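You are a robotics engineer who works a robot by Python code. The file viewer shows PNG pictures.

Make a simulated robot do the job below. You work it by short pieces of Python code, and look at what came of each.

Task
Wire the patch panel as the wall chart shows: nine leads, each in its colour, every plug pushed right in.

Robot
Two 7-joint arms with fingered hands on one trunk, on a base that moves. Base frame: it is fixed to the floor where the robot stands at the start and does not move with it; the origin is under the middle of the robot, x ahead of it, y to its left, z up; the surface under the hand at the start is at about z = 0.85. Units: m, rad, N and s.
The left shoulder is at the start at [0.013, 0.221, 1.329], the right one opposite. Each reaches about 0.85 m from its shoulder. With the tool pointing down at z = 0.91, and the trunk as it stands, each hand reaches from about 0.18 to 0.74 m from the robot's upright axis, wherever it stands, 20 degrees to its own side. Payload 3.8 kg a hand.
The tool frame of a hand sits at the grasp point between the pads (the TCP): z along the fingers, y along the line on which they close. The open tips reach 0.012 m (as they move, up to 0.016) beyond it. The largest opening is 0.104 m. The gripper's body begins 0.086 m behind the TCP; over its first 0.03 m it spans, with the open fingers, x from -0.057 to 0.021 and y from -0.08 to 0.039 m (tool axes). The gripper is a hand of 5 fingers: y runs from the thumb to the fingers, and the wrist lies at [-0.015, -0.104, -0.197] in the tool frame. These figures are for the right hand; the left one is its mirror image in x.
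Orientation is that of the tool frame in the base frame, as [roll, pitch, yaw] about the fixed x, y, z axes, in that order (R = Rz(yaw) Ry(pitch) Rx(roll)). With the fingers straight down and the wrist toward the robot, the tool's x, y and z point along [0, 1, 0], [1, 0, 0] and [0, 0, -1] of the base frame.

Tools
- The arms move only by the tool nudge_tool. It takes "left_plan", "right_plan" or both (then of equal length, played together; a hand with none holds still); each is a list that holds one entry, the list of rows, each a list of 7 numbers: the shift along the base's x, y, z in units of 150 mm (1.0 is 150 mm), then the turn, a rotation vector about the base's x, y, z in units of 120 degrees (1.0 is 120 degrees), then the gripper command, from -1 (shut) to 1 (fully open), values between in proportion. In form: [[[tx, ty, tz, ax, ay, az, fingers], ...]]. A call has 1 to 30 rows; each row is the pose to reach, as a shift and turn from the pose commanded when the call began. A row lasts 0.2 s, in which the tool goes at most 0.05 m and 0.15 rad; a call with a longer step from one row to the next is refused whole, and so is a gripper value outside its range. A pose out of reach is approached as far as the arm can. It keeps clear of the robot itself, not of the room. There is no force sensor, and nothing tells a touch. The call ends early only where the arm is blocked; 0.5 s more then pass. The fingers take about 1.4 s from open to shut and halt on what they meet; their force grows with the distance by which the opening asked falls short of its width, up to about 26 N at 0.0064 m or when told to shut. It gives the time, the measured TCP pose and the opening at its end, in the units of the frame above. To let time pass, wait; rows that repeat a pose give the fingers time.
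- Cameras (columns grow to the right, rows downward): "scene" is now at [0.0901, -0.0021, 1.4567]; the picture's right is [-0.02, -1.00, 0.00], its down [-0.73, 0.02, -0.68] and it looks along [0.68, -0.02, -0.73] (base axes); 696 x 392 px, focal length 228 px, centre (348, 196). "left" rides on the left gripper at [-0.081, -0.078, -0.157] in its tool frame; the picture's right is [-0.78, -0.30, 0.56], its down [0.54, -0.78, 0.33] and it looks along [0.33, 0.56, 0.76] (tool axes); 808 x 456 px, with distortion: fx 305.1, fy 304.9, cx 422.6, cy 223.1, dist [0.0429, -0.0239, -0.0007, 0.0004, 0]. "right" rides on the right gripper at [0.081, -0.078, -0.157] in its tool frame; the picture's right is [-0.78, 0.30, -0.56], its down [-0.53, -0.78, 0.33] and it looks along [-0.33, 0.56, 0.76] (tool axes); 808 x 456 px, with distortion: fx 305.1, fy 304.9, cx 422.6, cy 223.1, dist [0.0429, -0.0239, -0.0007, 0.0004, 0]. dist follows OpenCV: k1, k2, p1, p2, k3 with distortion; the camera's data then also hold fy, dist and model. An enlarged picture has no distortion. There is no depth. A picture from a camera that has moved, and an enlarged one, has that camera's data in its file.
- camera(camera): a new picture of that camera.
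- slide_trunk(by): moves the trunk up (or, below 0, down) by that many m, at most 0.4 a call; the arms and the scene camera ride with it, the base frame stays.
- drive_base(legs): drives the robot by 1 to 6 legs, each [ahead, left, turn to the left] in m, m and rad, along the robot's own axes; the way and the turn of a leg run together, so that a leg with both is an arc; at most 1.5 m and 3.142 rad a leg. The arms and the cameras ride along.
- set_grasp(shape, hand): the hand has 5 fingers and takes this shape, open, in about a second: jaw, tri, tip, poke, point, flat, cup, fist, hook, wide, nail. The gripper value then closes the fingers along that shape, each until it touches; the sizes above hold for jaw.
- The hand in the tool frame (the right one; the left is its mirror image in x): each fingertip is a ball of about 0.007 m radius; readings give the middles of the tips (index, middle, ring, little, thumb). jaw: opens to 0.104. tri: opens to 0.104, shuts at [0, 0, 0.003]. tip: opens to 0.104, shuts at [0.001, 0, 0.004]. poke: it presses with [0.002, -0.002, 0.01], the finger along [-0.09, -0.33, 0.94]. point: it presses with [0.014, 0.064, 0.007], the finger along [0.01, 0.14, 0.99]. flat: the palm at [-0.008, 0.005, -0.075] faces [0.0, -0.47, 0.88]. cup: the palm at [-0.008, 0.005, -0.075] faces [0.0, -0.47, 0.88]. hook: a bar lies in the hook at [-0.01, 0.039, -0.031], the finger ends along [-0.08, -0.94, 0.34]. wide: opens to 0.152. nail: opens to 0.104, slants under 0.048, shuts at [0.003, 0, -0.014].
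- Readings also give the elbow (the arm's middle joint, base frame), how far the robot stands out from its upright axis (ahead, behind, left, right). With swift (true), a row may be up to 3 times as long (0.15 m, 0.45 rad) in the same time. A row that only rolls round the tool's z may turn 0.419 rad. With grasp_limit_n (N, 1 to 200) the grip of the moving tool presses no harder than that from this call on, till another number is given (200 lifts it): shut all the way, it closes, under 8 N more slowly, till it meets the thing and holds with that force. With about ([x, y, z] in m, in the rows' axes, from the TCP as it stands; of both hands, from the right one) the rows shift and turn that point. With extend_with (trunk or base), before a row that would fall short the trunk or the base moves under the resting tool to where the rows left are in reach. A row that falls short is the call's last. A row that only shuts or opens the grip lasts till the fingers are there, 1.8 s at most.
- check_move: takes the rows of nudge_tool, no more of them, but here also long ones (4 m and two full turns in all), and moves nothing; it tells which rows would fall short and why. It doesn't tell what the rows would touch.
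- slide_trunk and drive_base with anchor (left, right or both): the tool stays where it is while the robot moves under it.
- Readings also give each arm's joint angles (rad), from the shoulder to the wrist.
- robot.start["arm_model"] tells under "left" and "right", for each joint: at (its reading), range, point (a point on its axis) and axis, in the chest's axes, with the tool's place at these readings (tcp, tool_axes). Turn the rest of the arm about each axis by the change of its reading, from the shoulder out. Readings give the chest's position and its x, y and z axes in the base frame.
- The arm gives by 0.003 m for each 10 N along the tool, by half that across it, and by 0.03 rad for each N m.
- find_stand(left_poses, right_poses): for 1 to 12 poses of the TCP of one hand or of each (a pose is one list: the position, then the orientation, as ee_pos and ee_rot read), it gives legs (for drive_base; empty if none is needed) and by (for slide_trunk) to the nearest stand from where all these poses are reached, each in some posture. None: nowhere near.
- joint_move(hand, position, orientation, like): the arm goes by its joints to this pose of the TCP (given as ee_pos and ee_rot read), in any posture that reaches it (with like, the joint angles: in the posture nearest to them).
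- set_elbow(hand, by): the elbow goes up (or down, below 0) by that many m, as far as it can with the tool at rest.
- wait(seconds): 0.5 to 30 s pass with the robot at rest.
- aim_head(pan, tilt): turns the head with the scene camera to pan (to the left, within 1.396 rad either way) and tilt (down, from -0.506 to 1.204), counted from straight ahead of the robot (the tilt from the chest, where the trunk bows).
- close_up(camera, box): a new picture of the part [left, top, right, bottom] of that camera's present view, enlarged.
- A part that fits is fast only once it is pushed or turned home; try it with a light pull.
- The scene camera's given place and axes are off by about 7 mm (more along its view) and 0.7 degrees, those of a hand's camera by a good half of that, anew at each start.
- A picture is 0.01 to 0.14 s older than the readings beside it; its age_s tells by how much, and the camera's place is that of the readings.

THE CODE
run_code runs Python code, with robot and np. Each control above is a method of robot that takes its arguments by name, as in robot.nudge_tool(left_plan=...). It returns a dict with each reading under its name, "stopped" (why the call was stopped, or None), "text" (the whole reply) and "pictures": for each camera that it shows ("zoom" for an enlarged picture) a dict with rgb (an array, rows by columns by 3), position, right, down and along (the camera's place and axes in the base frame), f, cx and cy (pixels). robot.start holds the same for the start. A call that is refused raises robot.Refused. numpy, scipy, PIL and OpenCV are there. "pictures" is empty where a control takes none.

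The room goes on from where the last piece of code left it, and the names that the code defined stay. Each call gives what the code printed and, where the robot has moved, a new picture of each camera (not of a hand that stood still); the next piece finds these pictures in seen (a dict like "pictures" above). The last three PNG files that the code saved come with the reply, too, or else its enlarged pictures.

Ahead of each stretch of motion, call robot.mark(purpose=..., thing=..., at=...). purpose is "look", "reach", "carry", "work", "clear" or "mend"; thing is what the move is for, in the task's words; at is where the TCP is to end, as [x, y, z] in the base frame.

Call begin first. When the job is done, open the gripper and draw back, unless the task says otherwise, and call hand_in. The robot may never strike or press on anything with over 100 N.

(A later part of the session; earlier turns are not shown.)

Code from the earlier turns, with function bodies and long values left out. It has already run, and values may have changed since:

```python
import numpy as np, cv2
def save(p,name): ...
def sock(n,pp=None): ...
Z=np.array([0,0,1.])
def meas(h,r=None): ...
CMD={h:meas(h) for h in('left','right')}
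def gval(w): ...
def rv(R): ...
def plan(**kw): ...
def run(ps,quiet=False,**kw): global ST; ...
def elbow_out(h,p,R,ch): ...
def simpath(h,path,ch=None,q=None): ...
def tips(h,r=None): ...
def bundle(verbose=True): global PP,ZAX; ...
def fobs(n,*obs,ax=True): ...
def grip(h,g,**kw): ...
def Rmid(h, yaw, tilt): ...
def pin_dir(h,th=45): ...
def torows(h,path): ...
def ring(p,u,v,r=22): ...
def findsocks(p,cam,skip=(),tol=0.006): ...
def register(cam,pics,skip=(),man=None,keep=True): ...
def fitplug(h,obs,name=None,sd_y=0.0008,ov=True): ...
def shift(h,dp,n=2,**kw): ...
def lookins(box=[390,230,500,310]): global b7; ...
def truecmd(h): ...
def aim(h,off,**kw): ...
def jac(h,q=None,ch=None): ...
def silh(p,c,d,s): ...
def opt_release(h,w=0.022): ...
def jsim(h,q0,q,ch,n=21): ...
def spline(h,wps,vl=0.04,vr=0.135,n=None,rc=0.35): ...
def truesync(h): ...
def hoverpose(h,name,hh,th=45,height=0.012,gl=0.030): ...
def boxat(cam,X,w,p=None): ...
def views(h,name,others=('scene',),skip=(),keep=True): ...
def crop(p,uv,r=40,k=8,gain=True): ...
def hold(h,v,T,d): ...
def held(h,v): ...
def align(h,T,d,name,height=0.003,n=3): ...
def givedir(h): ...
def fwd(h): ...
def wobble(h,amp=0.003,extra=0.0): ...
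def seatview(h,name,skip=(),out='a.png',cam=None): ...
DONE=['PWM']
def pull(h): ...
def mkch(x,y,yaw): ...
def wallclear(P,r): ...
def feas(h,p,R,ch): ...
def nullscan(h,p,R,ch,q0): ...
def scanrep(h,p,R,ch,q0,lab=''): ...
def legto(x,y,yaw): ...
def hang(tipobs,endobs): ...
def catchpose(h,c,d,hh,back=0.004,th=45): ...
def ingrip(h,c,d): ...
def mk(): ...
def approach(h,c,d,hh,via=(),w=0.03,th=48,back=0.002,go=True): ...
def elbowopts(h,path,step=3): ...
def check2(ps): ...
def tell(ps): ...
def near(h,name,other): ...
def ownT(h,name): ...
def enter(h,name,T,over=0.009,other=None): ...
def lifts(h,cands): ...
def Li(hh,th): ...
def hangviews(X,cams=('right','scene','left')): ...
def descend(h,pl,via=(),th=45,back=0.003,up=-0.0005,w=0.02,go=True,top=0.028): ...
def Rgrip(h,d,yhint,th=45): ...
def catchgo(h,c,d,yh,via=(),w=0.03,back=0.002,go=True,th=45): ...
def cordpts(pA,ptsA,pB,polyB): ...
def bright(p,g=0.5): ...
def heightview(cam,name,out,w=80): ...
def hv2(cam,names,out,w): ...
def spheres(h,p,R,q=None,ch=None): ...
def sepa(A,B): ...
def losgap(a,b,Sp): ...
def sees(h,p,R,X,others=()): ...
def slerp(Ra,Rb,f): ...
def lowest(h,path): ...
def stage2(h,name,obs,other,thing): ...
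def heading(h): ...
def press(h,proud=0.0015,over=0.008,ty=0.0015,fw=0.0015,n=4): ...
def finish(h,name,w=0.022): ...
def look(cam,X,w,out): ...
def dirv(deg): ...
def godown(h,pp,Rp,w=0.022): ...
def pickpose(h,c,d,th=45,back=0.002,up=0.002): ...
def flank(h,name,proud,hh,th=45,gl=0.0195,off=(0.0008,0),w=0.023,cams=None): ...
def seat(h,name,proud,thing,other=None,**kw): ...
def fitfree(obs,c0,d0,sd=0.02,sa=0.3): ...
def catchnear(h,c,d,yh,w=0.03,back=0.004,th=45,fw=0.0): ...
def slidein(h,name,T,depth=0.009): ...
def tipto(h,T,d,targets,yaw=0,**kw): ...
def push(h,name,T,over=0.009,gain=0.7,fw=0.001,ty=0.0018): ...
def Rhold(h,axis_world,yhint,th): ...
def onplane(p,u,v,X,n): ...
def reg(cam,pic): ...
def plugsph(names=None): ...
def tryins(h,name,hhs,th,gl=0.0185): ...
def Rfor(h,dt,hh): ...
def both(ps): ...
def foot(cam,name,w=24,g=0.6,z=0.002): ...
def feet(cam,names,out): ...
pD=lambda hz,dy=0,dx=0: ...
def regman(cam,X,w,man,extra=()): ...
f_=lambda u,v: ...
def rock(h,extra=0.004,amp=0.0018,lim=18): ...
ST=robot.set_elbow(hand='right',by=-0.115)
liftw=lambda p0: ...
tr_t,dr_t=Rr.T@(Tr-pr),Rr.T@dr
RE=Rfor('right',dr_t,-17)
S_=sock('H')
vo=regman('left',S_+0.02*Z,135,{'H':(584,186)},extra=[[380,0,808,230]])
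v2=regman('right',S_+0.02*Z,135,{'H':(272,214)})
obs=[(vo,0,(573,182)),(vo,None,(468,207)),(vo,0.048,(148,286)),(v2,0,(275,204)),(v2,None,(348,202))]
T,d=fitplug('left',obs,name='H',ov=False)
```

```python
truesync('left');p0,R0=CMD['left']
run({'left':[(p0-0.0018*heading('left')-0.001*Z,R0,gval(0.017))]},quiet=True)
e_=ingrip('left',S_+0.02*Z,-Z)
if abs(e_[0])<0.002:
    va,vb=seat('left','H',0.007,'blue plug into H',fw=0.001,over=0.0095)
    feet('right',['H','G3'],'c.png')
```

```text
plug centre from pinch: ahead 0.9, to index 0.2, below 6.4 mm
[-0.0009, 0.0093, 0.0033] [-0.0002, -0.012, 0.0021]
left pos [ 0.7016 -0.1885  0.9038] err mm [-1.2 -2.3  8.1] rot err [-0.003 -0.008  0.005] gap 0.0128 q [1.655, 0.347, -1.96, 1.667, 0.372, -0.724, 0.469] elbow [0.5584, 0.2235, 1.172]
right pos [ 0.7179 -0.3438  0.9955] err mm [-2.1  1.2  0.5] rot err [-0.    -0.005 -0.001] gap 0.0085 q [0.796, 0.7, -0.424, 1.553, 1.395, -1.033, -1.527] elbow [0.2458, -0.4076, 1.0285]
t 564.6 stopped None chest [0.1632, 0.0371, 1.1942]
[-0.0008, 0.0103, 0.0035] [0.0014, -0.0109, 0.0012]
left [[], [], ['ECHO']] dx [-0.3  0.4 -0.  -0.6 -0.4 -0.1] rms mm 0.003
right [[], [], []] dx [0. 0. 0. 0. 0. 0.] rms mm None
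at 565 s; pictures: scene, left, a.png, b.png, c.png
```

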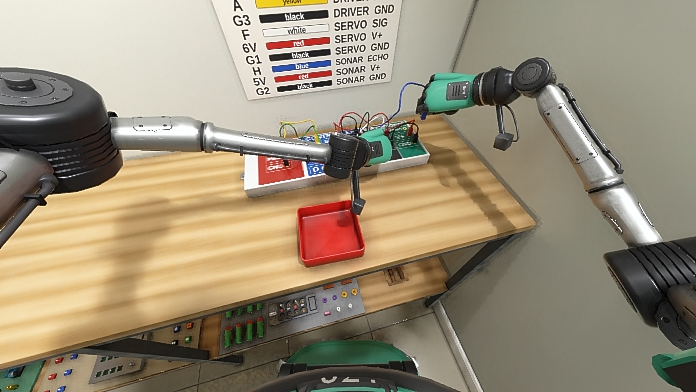

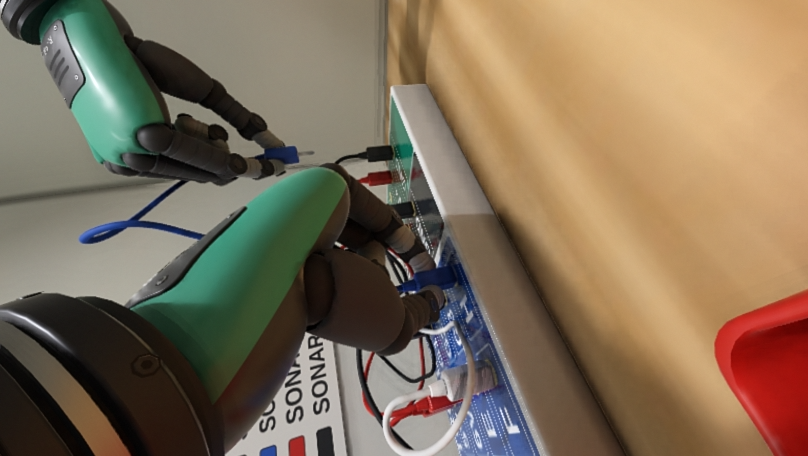

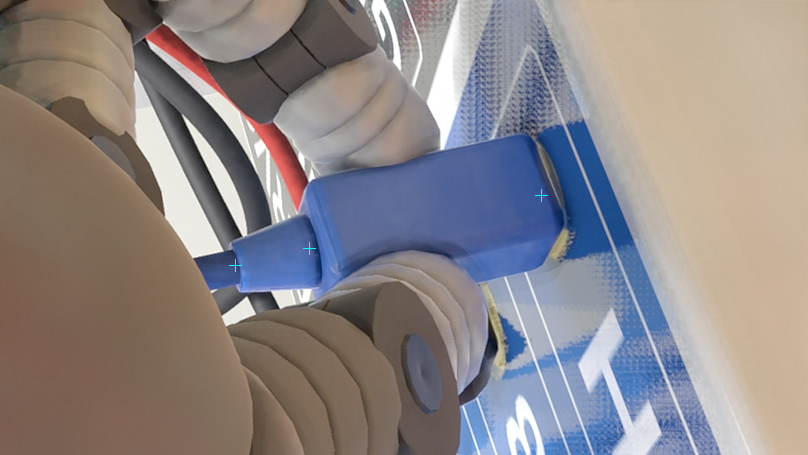

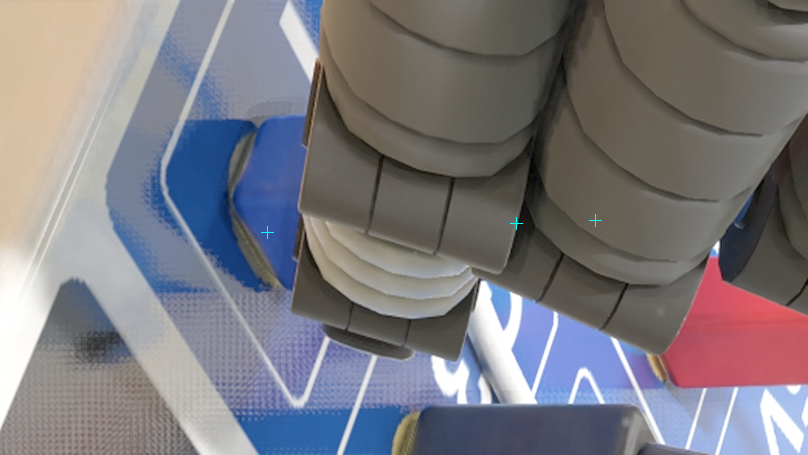

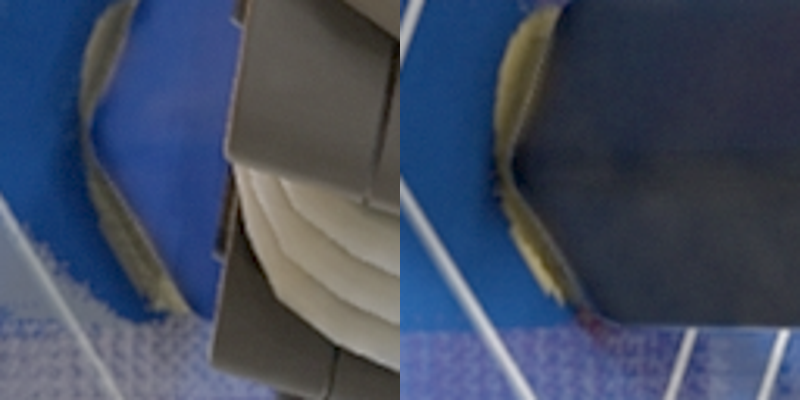

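```python
robot.mark(purpose='work',thing='light pull on the blue plug in H',at=list(map(float,meas('left')[0]+0.005*Z)))
pull('left');print(ST['left_fingertips'][0],ST['left_fingertips'][4])
va=heightview('left','H','a.png',135);feet('right',['H','G3'],'b.png');feet('left',['H','F'],'c.png')
```

```text
left pos [ 0.7036 -0.1893  0.9068] err mm [ 2.1 -1.2 -1.8] rot err [0.005 0.004 0.006] gap 0.012 q [1.681, 0.339, -1.977, 1.669, 0.405, -0.723, 0.473] elbow [0.5632, 0.2228, 1.1852]
right pos [ 0.7202 -0.344   0.9941] err mm [ 0.2  1.  -0.9] rot err [-0.001 -0.006 -0.002] gap 0.0085 q [0.792, 0.698, -0.426, 1.55, 1.395, -1.031, -1.531] elbow [0.249, -0.407, 1.0331]
t 565.6 stopped None chest [0.1654, 0.0364, 1.1949]
[-0.0008, 0.0103, 0.0035] [0.0, -0.0116, 0.0031]
left [[], [], []] dx [0. 0. 0. 0. 0. 0.] rms mm None
at 566 s; pictures: scene, left, a.png, b.png, c.png
```

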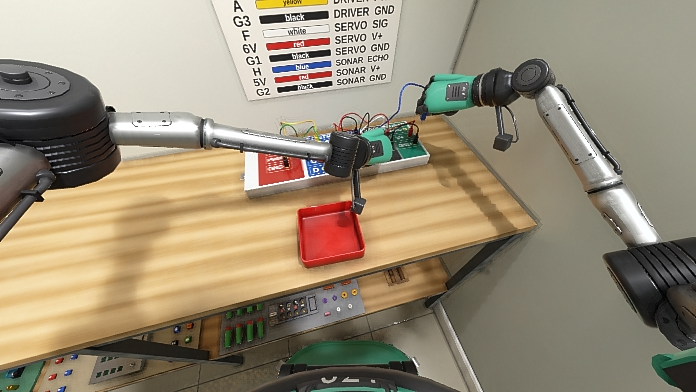

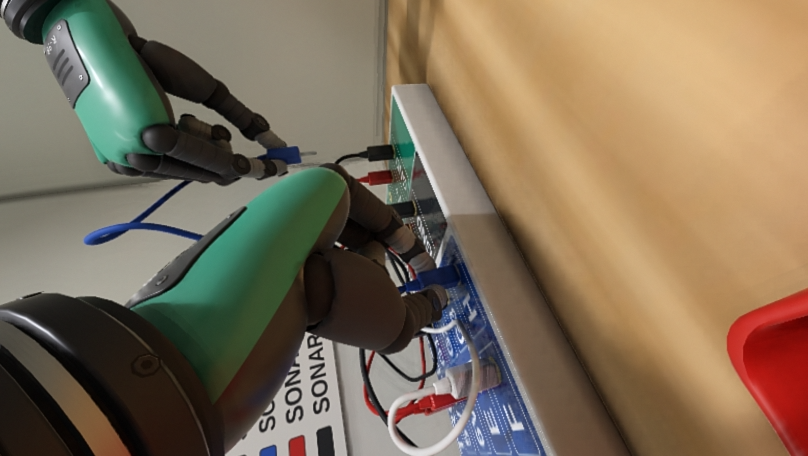

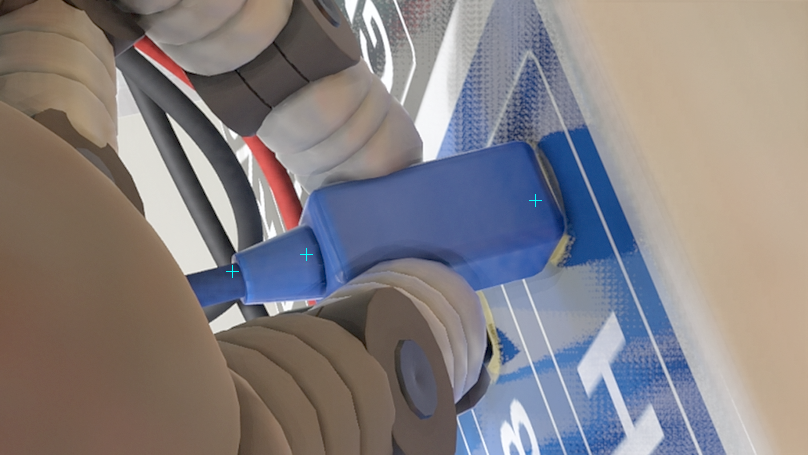

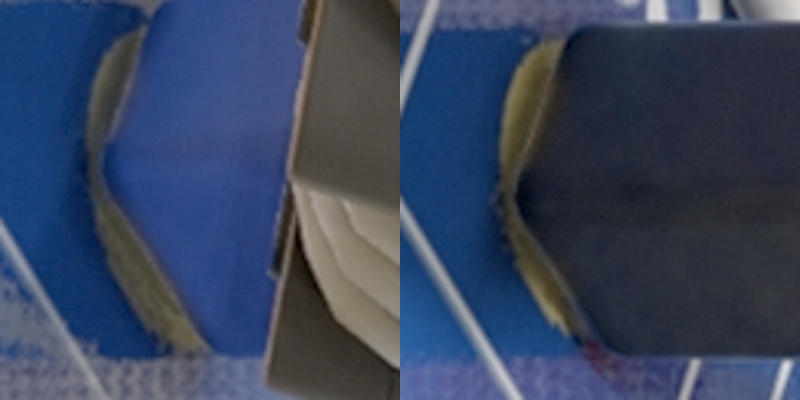

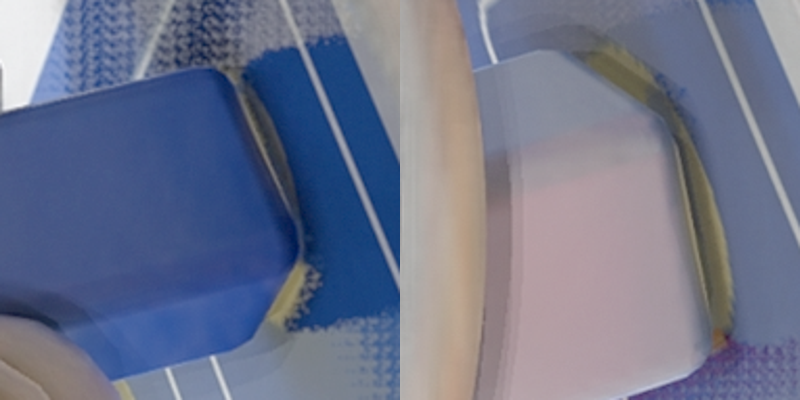

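```python
DONE.append('H')
robot.mark(purpose='clear',thing='blue plug in H',at=[0.645,-0.18,0.98])
grip('left',gval(0.022),quiet=True,grasp_limit_n=14);truesync('left');truesync('right')
p0,R0=CMD['left'];S_=sock('ECHO')
pEh=lambda hz,dx=0,dy=0: S_+np.array([dx,dy,hz])-RE@tr_t
robot.mark(purpose='carry',thing='blue lead to SONAR ECHO',at=list(map(float,pEh(0.01))))
ps=plan(left=[(p0-0.04*R0[:,2]+0.008*Z,R0,None),([0.645,-0.18,0.98],Li(0,47),None)],
        right=[(pEh(0.078,-0.01),RE,None),(pEh(0.045,0.002),RE,None)],vl=0.025)
if tell(ps):
    both(ps);run(ps)
    print(ST['right_fingertips'][0],ST['right_fingertips'][4])
    vr_=look('right',S_+[-0.015,0,0.03],220,'a.png');vl_=look('left',S_+[-0.015,0,0.03],135,'b.png');vs_=look('scene',S_+0.02*Z,116,'c.png')
```

```text
every row is in reach
left 6 rows | sim err 0.000 clear 0.078 at 0 [0.5598 0.2254 1.1876] end q [ 1.82  0.38 -1.91  1.93  0.53 -0.94  0.49] elbow [0.5582 0.2346 1.2257]
right 6 rows | sim err 0.000 clear 0.030 at 0 [ 0.2594 -0.4012  1.0348] end q [ 1.04  0.45 -0.51  1.02  1.4  -1.01 -1.8 ] elbow [ 0.3272 -0.3624  1.0549]
[ 0.731 -0.346  0.996] [ 0.696 -0.188  0.916] dist 0.180 sep 0.092 clr 0.030 [ 0.84  0.67 -0.44  1.49  1.39 -1.04 -1.56]
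[ 0.752 -0.348  0.997] [ 0.684 -0.187  0.93 ] dist 0.187 sep 0.101 clr 0.040 [ 0.91  0.61 -0.47  1.37  1.39 -1.05 -1.6 ]
[ 0.773 -0.351  0.998] [ 0.673 -0.186  0.944] dist 0.201 sep 0.116 clr 0.043 [ 0.98  0.55 -0.49  1.25  1.39 -1.05 -1.65]
[ 0.79  -0.353  0.992] [ 0.661 -0.184  0.958] dist 0.215 sep 0.125 clr 0.042 [ 1.03  0.5  -0.5   1.14  1.39 -1.05 -1.71]
[ 0.801 -0.354  0.976] [ 0.65  -0.181  0.973] dist 0.228 sep 0.131 clr 0.042 [ 1.04  0.46 -0.51  1.06  1.39 -1.02 -1.77]
[ 0.804 -0.354  0.966] [ 0.645 -0.18   0.98 ] dist 0.236 sep 0.131 clr 0.042 [ 1.04  0.45 -0.51  1.02  1.4  -1.01 -1.8 ]
left pos [ 0.6452 -0.1807  0.9799] err mm [ 0.2 -0.7 -0.1] rot err [0.001 0.    0.004] gap 0.0221 q [1.826, 0.38, -1.909, 1.934, 0.534, -0.946, 0.496] elbow [0.5575, 0.2354, 1.2215]
right pos [ 0.8056 -0.353   0.9648] err mm [ 1.4  0.7 -1. ] rot err [-0.001 -0.006 -0.004] gap 0.0085 q [1.037, 0.445, -0.499, 1.026, 1.389, -1.011, -1.798] elbow [0.3289, -0.3621, 1.0516]
t 568.8 stopped None chest [0.1648, 0.0376, 1.1937]
[0.0011, 0.0098, 0.0041] [0.0, -0.0111, 0.0035]
right [[], [], []] dx [0. 0. 0. 0. 0. 0.] rms mm None
left [['ECHO'], ['D'], ['ECHO']] dx [-0.4  0.5  0.8 -0.7  0.   0.6] rms mm 0.012
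scene [[], ['D'], []] dx [ 0.  -0.1 -0.   0.2  0.   0. ] rms mm 0.001
at 569 s; pictures: scene, right, left, a.png, b.png, c.png
```

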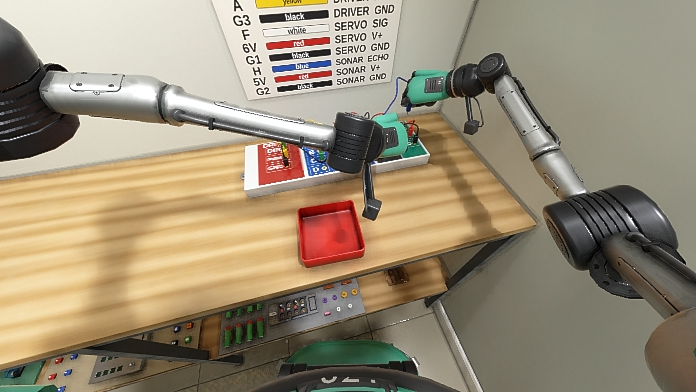

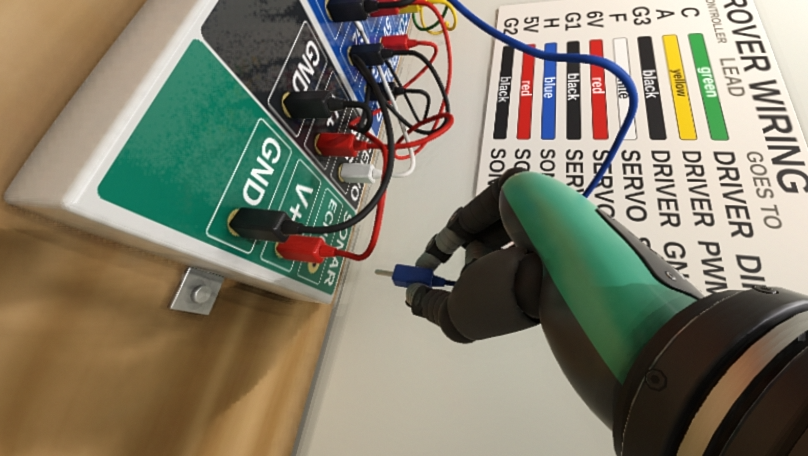

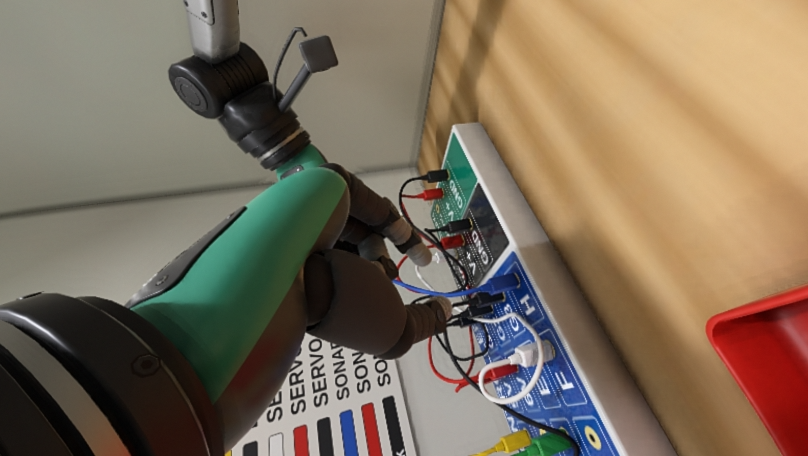

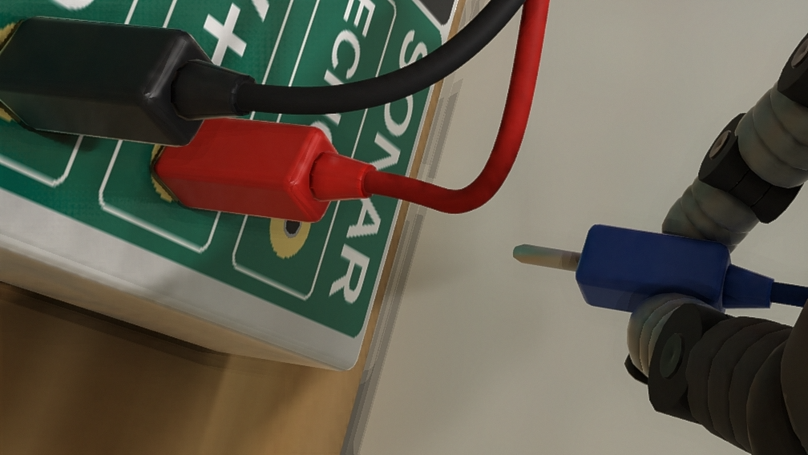

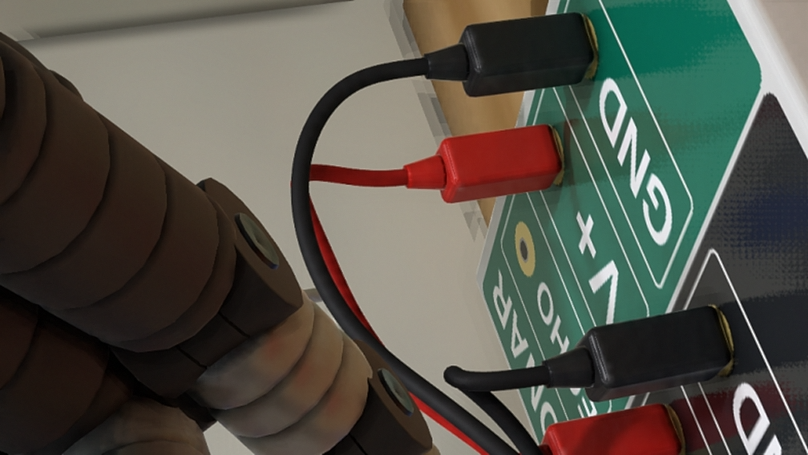

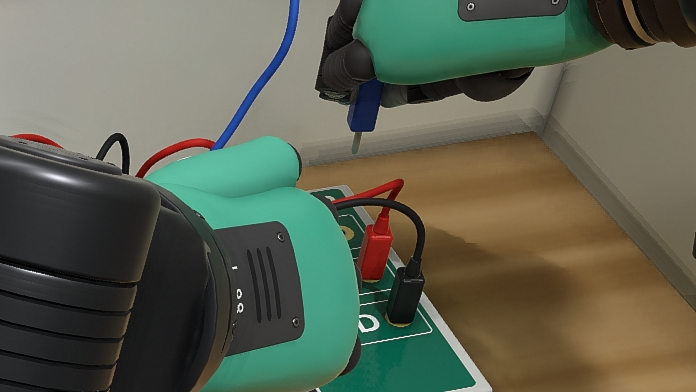

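```python
vr_=regman('right',S_+[-0.015,0,0.03],220,{'ECHO':(291,226)});vs_=regman('scene',S_+0.02*Z,116,{'ECHO':(345,233)})
Y=cordpts(vr_,[(420,193),(455,202),(490,180),(510,130),(525,70),(535,10)],vs_,[(385,215),(395,198),(402,182),(385,187),(360,197),(340,203),(320,210)])
Y=cordpts(vr_,[(330,97),(400,85),(460,50),(505,0)],vs_,[(413,265),(419,240),(412,215),(390,203),(360,202),(338,206)])
T,d=fitplug('right',[(vr_,0,(513,252)),(vr_,None,(578,261)),(vr_,0.048,(772,294)),(vs_,0,(355,155)),(vs_,None,(359,133))],name='ECHO');hold('right',vr_,T,d)
```

```text
right [['ECHO'], []] dx [ 0.7  0.6  0.2 -0.4  0.6 -0.2] rms mm 0.006
scene [['ECHO'], []] dx [-0.5 -0.1  0.1  0.2 -1.7 -0.5] rms mm 0.004
(420, 193) [[0.7664, -0.3524, 0.9291], [0.787, -0.3481, 0.9185]]
(455, 202) [[0.7658, -0.3532, 0.9355], [0.7741, -0.3516, 0.9315]]
(490, 180) [[0.7611, -0.3503, 0.9424]]
(510, 130) [[0.7536, -0.3446, 0.947], [0.7568, -0.3437, 0.9457]]
(525, 70) [[0.7456, -0.3383, 0.9508], [0.7541, -0.3353, 0.947]]
(535, 10) [[0.7384, -0.3323, 0.9534], [0.7512, -0.3272, 0.9479]]
(330, 97) [[0.7345, -0.3479, 0.9302]]
(400, 85) [[0.7369, -0.3447, 0.9381]]
(460, 50) [[0.7375, -0.339, 0.9448], [0.7726, -0.3266, 0.9271]]
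(505, 0) [[0.7364, -0.3321, 0.9499], [0.7552, -0.3243, 0.941]]
tip [ 0.8068 -0.3527  0.9292] dir [-0.0849  0.0276 -0.996 ] tilt deg 5.1 | tool tip [ 0.0247 -0.0025  0.0256] dir [ 0.7721 -0.087   0.6296] grip from tip 0.0325 off -0.0010 -0.0016 res [-1.5 -2.1 -0.2 -2.2 -0.   0.5 -2.9 -0.8 -2.2 -1.2 -0.4 -0.3]
offset mm [ 4.53  1.58 43.35]
at 569 s; pictures: a.png, b.png
```

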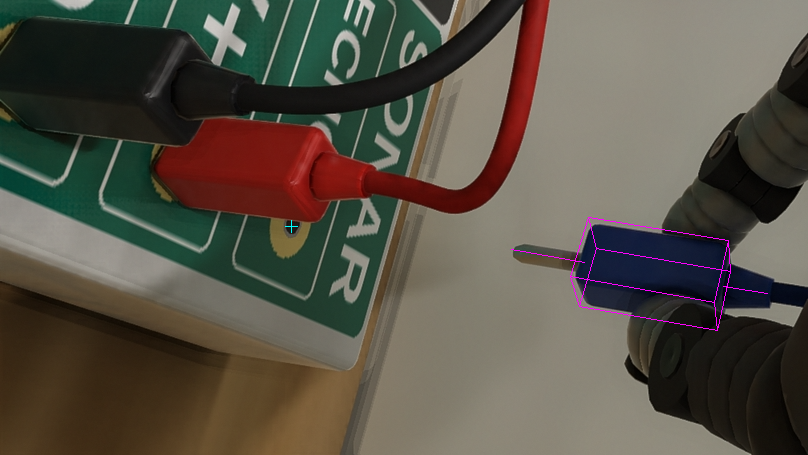

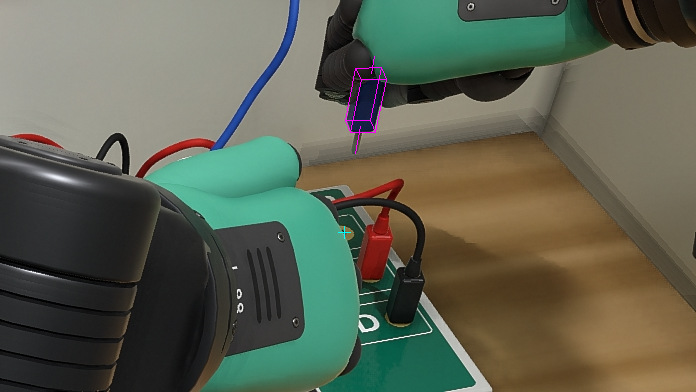

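```python
dm=(d-Z)/np.linalg.norm(d-Z);Tm=T+np.array([0.001,0,0])
ps=tipto('right',Tm,dm,[S_+0.02*Z,S_+0.006*Z],vl=0.014)
robot.mark(purpose='work',thing='blue plug into SONAR ECHO',at=list(map(float,ps['right'][-1][0]-0.02*Z)))
if tell(ps):
    run(ps);print(ST['right_fingertips'][0],ST['right_fingertips'][4])
    vr_=look('right',S_+0.02*Z,135,'a.png');vl_=look('left',S_+0.012*Z,70,'b.png');vs_=look('scene',S_+0.02*Z,116,'c.png')
```

```text
every row is in reach
right 4 rows | sim err 0.000 clear 0.042 at 0 [ 0.3239 -0.3624  1.0478] end q [ 0.94  0.45 -0.48  1.05  1.41 -0.94 -1.89] elbow [ 0.3135 -0.3589  1.0312]
left pos [ 0.6453 -0.1809  0.9795] err mm [ 0.3 -0.9 -0.5] rot err [-0.001  0.002  0.002] gap 0.0221 q [1.826, 0.379, -1.909, 1.934, 0.534, -0.946, 0.496] elbow [0.5562, 0.2337, 1.2211]
right pos [ 0.7976 -0.3521  0.9265] err mm [-1.   2.  -0.8] rot err [ 0.009 -0.003 -0.   ] gap 0.0085 q [0.932, 0.449, -0.469, 1.059, 1.414, -0.935, -1.888] elbow [0.3105, -0.3582, 1.026]
t 569.9 stopped None chest [0.165, 0.0376, 1.1937]
[0.0011, 0.0098, 0.0041] [0.0, -0.0111, 0.0035]
right [[], [], []] dx [0. 0. 0. 0. 0. 0.] rms mm None
left [['ECHO'], ['D'], []] dx [-0.4  0.5  0.9 -0.7  0.1  0.7] rms mm 0.009
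scene [[], ['D'], []] dx [ 0.  -0.1 -0.   0.2  0.1  0. ] rms mm 0.001
at 570 s; pictures: scene, right, a.png, b.png, c.png
```

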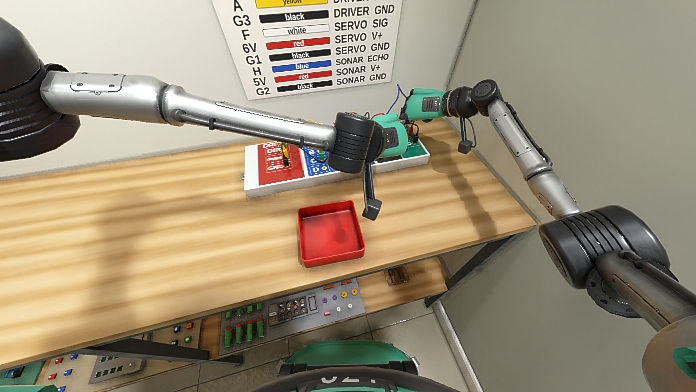

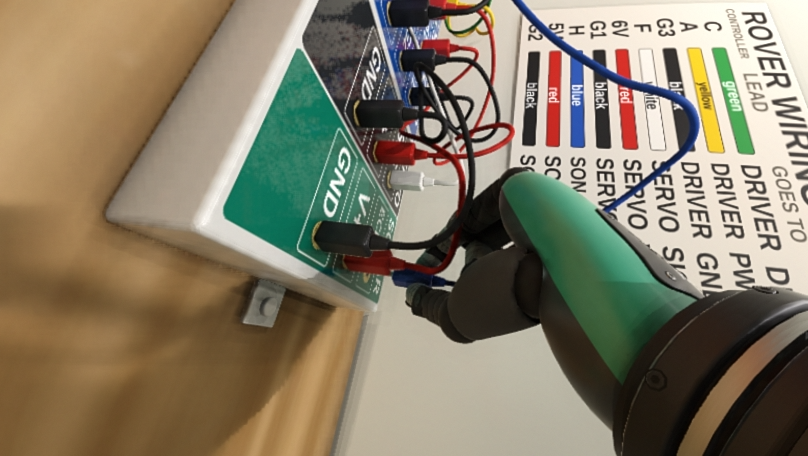

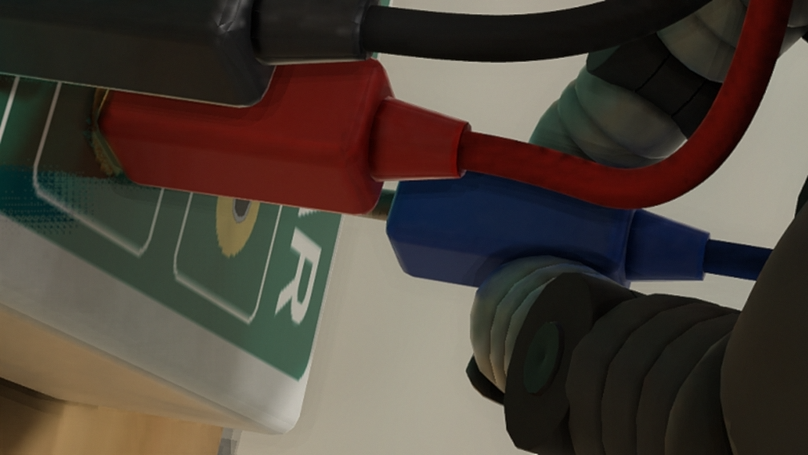

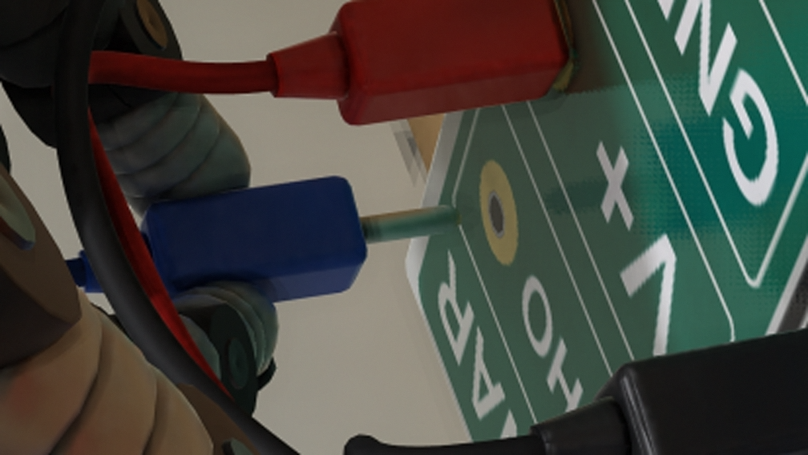

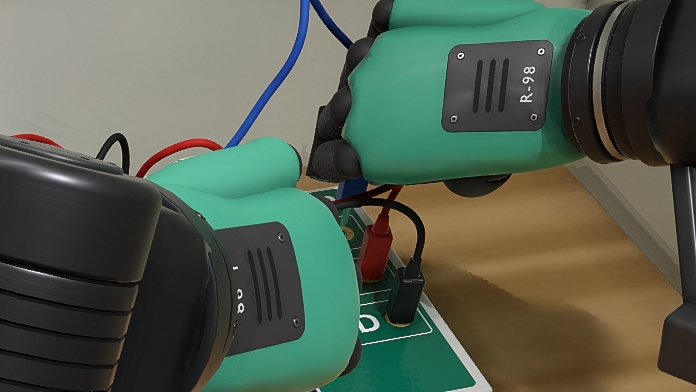

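```python
vr_=regman('right',S_+0.02*Z,135,{'ECHO':(239,204)});vl_=regman('left',S_+0.012*Z,70,{'ECHO':(499,213)})
obs=[(vr_,0.048,(707,256)),(vr_,0.014,(399,208)),(vl_,0,(462,217)),(vl_,None,(366,229)),(vl_,0.048,(82,271))]
T,d=fitplug('right',obs,name='ECHO');print((held('right',vr_)[0]-S_)*1e3)
```

```text
right [['ECHO'], []] dx [ 0.1  0.3 -0.  -0.3  0.1 -0.1] rms mm 0.002
left [['ECHO'], ['D']] dx [-0.4  0.5  0.8 -0.6  0.   0.7] rms mm 0.008
tip [ 0.7991 -0.3523  0.8919] dir [ 0.0081  0.023  -0.9997] tilt deg 1.4 | tool tip [ 0.0246 -0.0031  0.0242] dir [ 0.7394 -0.0722  0.6694] grip from tip 0.0316 off 0.0001 0.0010 res [-0.4  0.2  1.  -0.1  0.2 -0.4  0.5  0.1 -0.5 -1.8  0.2  0.2 -0.2]
offset mm [-3.12  1.97  6.09]
[-0.4047  2.7093  4.7684]
at 570 s; pictures: a.png, b.png
```

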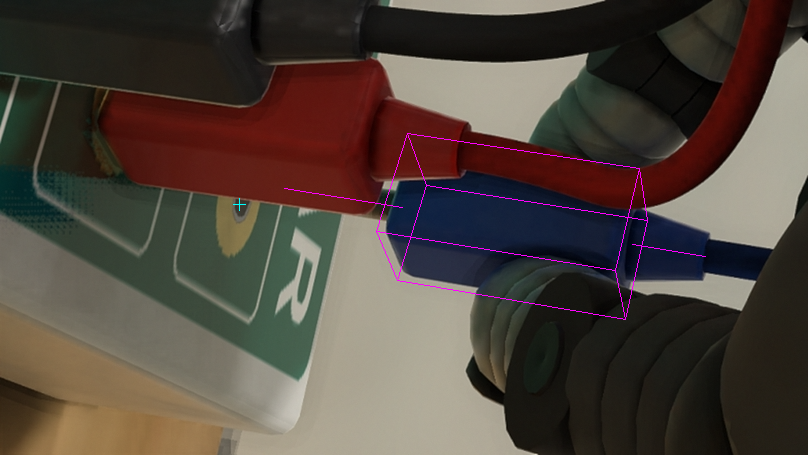

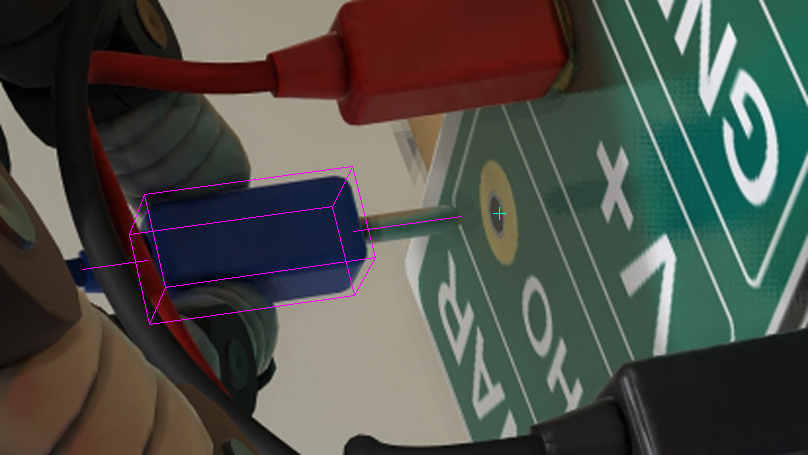

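```python
hold('right',vr_,T,d)
run(tipto('right',T,d,[S_+0.003*Z],n=2))
vr_=look('right',S_+0.02*Z,135,'a.png');save(bright(vr_,.65),'a.png');vl_=look('left',S_+0.012*Z,70,'b.png');save(bright(vl_,.65),'b.png')
```

```text
left pos [ 0.6452 -0.1809  0.9795] err mm [ 0.2 -0.9 -0.5] rot err [-0.001  0.002  0.002] gap 0.0221 q [1.826, 0.379, -1.909, 1.934, 0.534, -0.946, 0.496] elbow [0.5562, 0.2337, 1.2211]
right pos [ 0.8008 -0.3541  0.9238] err mm [-0.2 -0.8  0.4] rot err [ 0.001 -0.002 -0.001] gap 0.0085 q [0.946, 0.442, -0.487, 1.044, 1.389, -0.932, -1.888] elbow [0.3139, -0.3586, 1.0315]
t 570.7 stopped None chest [0.1649, 0.0376, 1.1937]
right [[], [], []] dx [0. 0. 0. 0. 0. 0.] rms mm None
left [[], ['D'], []] dx [-0.7  0.3  0.1 -0.2 -0.6  0.5] rms mm 0.005
at 571 s; pictures: scene, right, a.png, b.png
```

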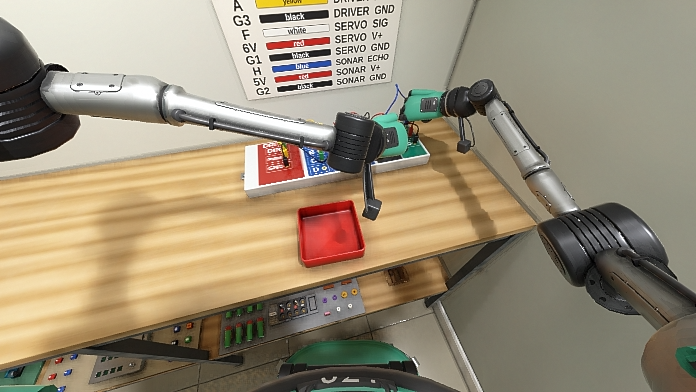

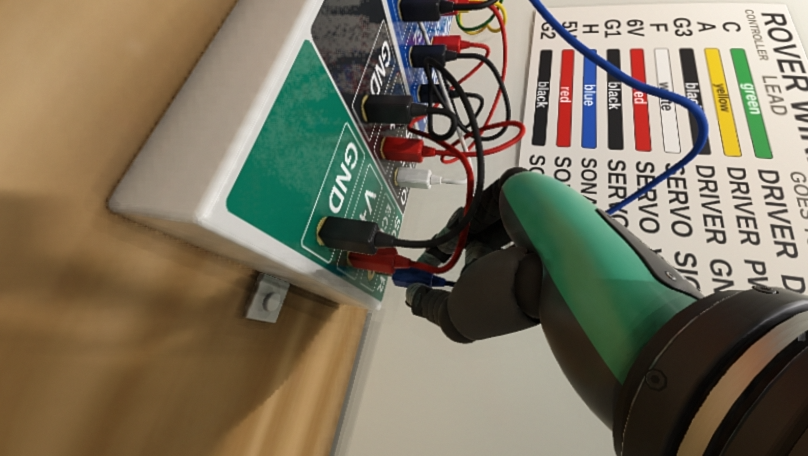

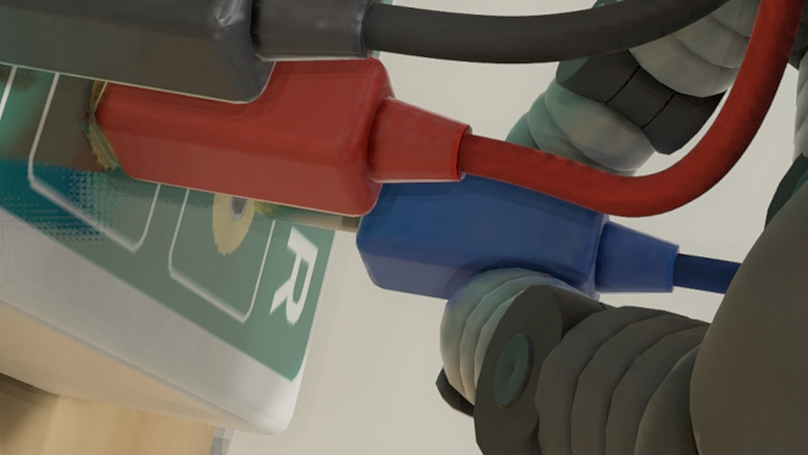

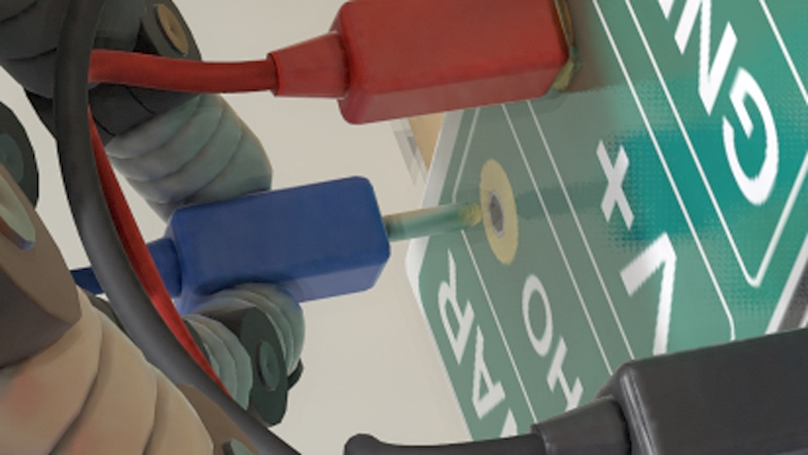

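```python
vr_=regman('right',S_+0.02*Z,135,{'ECHO':(236,201)});vl_=regman('left',S_+0.012*Z,70,{'ECHO':(499,212)})
obs=[(vr_,0.048,(676,268)),(vr_,0.014,(369,219)),(vl_,0,(483,213)),(vl_,None,(388,228)),(vl_,0.040,(170,265))]
T,d=fitplug('right',obs,name='ECHO',ov=False);Th=held('right',vr_)[0];print((Th-S_)*1e3)
if np.linalg.norm((T-S_)[:2])<0.0013:
    truesync('right');push('right','ECHO',T,over=0.010);print(ST['right_fingertips'][0],ST['right_fingertips'][4])
    va=heightview('right','ECHO','a.png',135);vb=heightview('left','ECHO','b.png',70);feet('left',['ECHO','NV','NGND'],'c.png')
```

```text
right [['ECHO'], []] dx [-0.  0. -0. -0. -0.  0.] rms mm 0.0
left [['ECHO'], ['D']] dx [-0.5  0.6  0.9 -0.8 -0.1  0.7] rms mm 0.008
tip [ 0.8012 -0.3538  0.8884] dir [ 0.002   0.0012 -1.    ] tilt deg 0.1 | tool tip [ 0.0261 -0.0018  0.024 ] dir [ 0.7397 -0.0624  0.6701] grip from tip 0.0325 off -0.0008 0.0022 res [-0.2  0.6  1.1 -0.1 -0.  -0.1  0.1  0.8 -0.6 -1.6 -1.1  0.5 -0.2]
offset mm [-1.01  0.47  2.53]
[-0.9101  0.2674  2.4969]
give [0.1611 0.0179 1.    ]
left pos [ 0.644  -0.1803  0.9788] err mm [-1.  -0.3 -1.2] rot err [-0.001 -0.001  0.001] gap 0.0221 q [1.826, 0.379, -1.909, 1.932, 0.534, -0.946, 0.496] elbow [0.5562, 0.2337, 1.2211]
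right pos [ 0.7999 -0.3547  0.9057] err mm [-0.6  1.3 11. ] rot err [ 0.004 -0.015 -0.002] gap 0.0084 q [0.927, 0.421, -0.471, 0.993, 1.415, -0.909, -1.965] elbow [0.3165, -0.3529, 1.0262]
t 572.5 stopped None chest [0.1624, 0.0394, 1.1939]
[0.0009, 0.0117, 0.0042] [-0.0015, -0.0104, 0.0026]
right [[], [], []] dx [0. 0. 0. 0. 0. 0.] rms mm None
left [[], ['D'], []] dx [-0.7 -0.   0.4  0.2 -0.7  0.4] rms mm 0.004
at 573 s; pictures: scene, right, a.png, b.png, c.png
```

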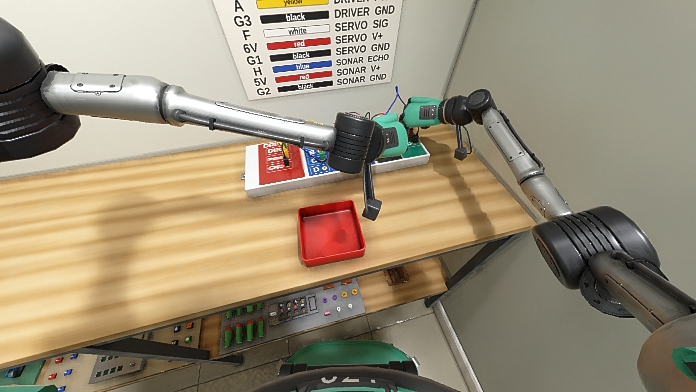

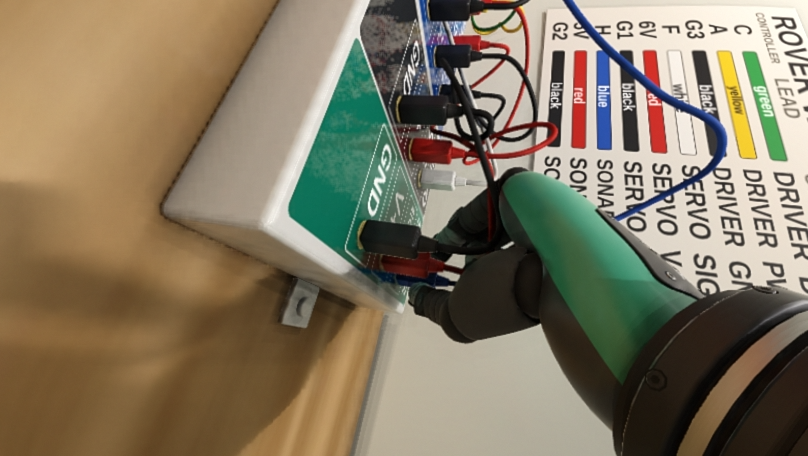

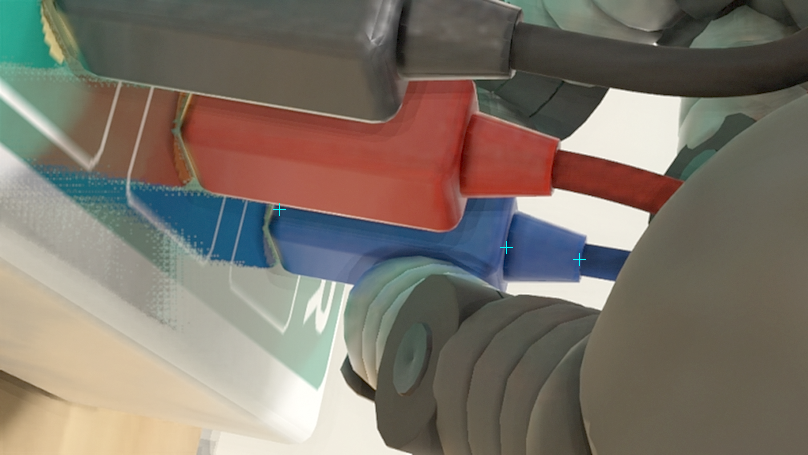

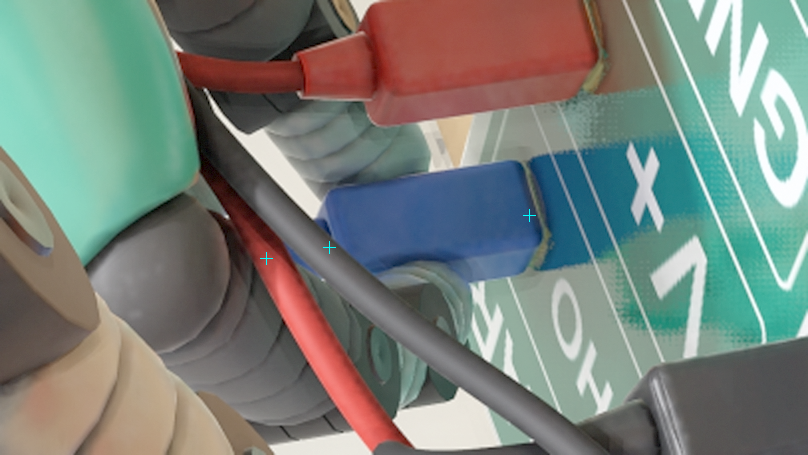

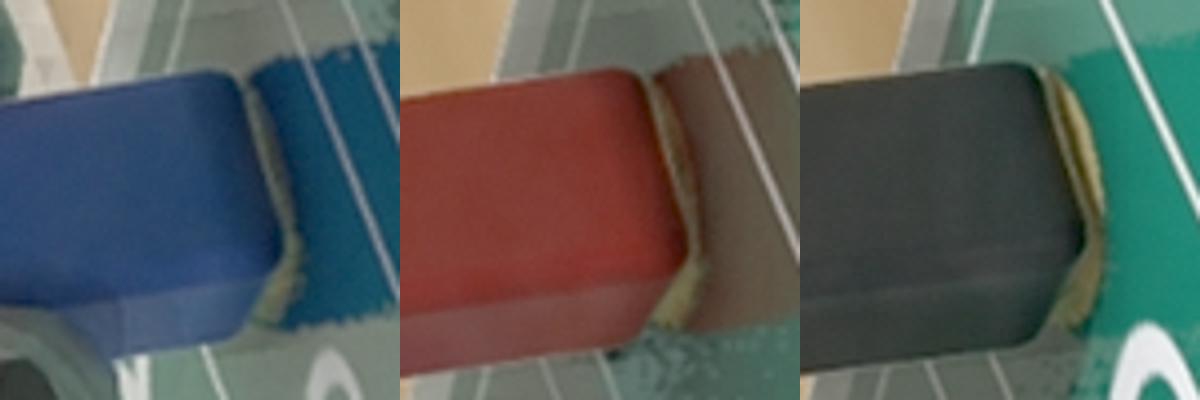

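```python
robot.mark(purpose='work',thing='light pull on the blue plug in SONAR ECHO',at=list(map(float,meas('right')[0]+0.005*Z)))
pull('right');print(ST['right_fingertips'][0],ST['right_fingertips'][4])
va=heightview('right','ECHO','a.png',135);vb=heightview('left','ECHO','b.png',70);feet('left',['ECHO','NV','NGND'],'c.png')
```

```text
left pos [ 0.6456 -0.1804  0.9793] err mm [ 0.6 -0.4 -0.7] rot err [0.    0.001 0.002] gap 0.0221 q [1.827, 0.379, -1.909, 1.934, 0.536, -0.946, 0.496] elbow [0.5595, 0.2346, 1.227]
right pos [ 0.8    -0.355   0.9082] err mm [-0.5 -0.5 -3.1] rot err [ 0.003  0.    -0.   ] gap 0.0079 q [0.932, 0.429, -0.478, 1.016, 1.398, -0.923, -1.927] elbow [0.3173, -0.3542, 1.0285]
t 573.4 stopped None chest [0.1651, 0.0378, 1.1926]
[0.0011, 0.0098, 0.0039] [0.001, -0.0109, 0.0018]
right [[], [], []] dx [0. 0. 0. 0. 0. 0.] rms mm None
left [[], ['D'], []] dx [-0.6 -0.6  0.7  0.9 -0.8  0.1] rms mm 0.006
at 573 s; pictures: scene, a.png, b.png, c.png
```

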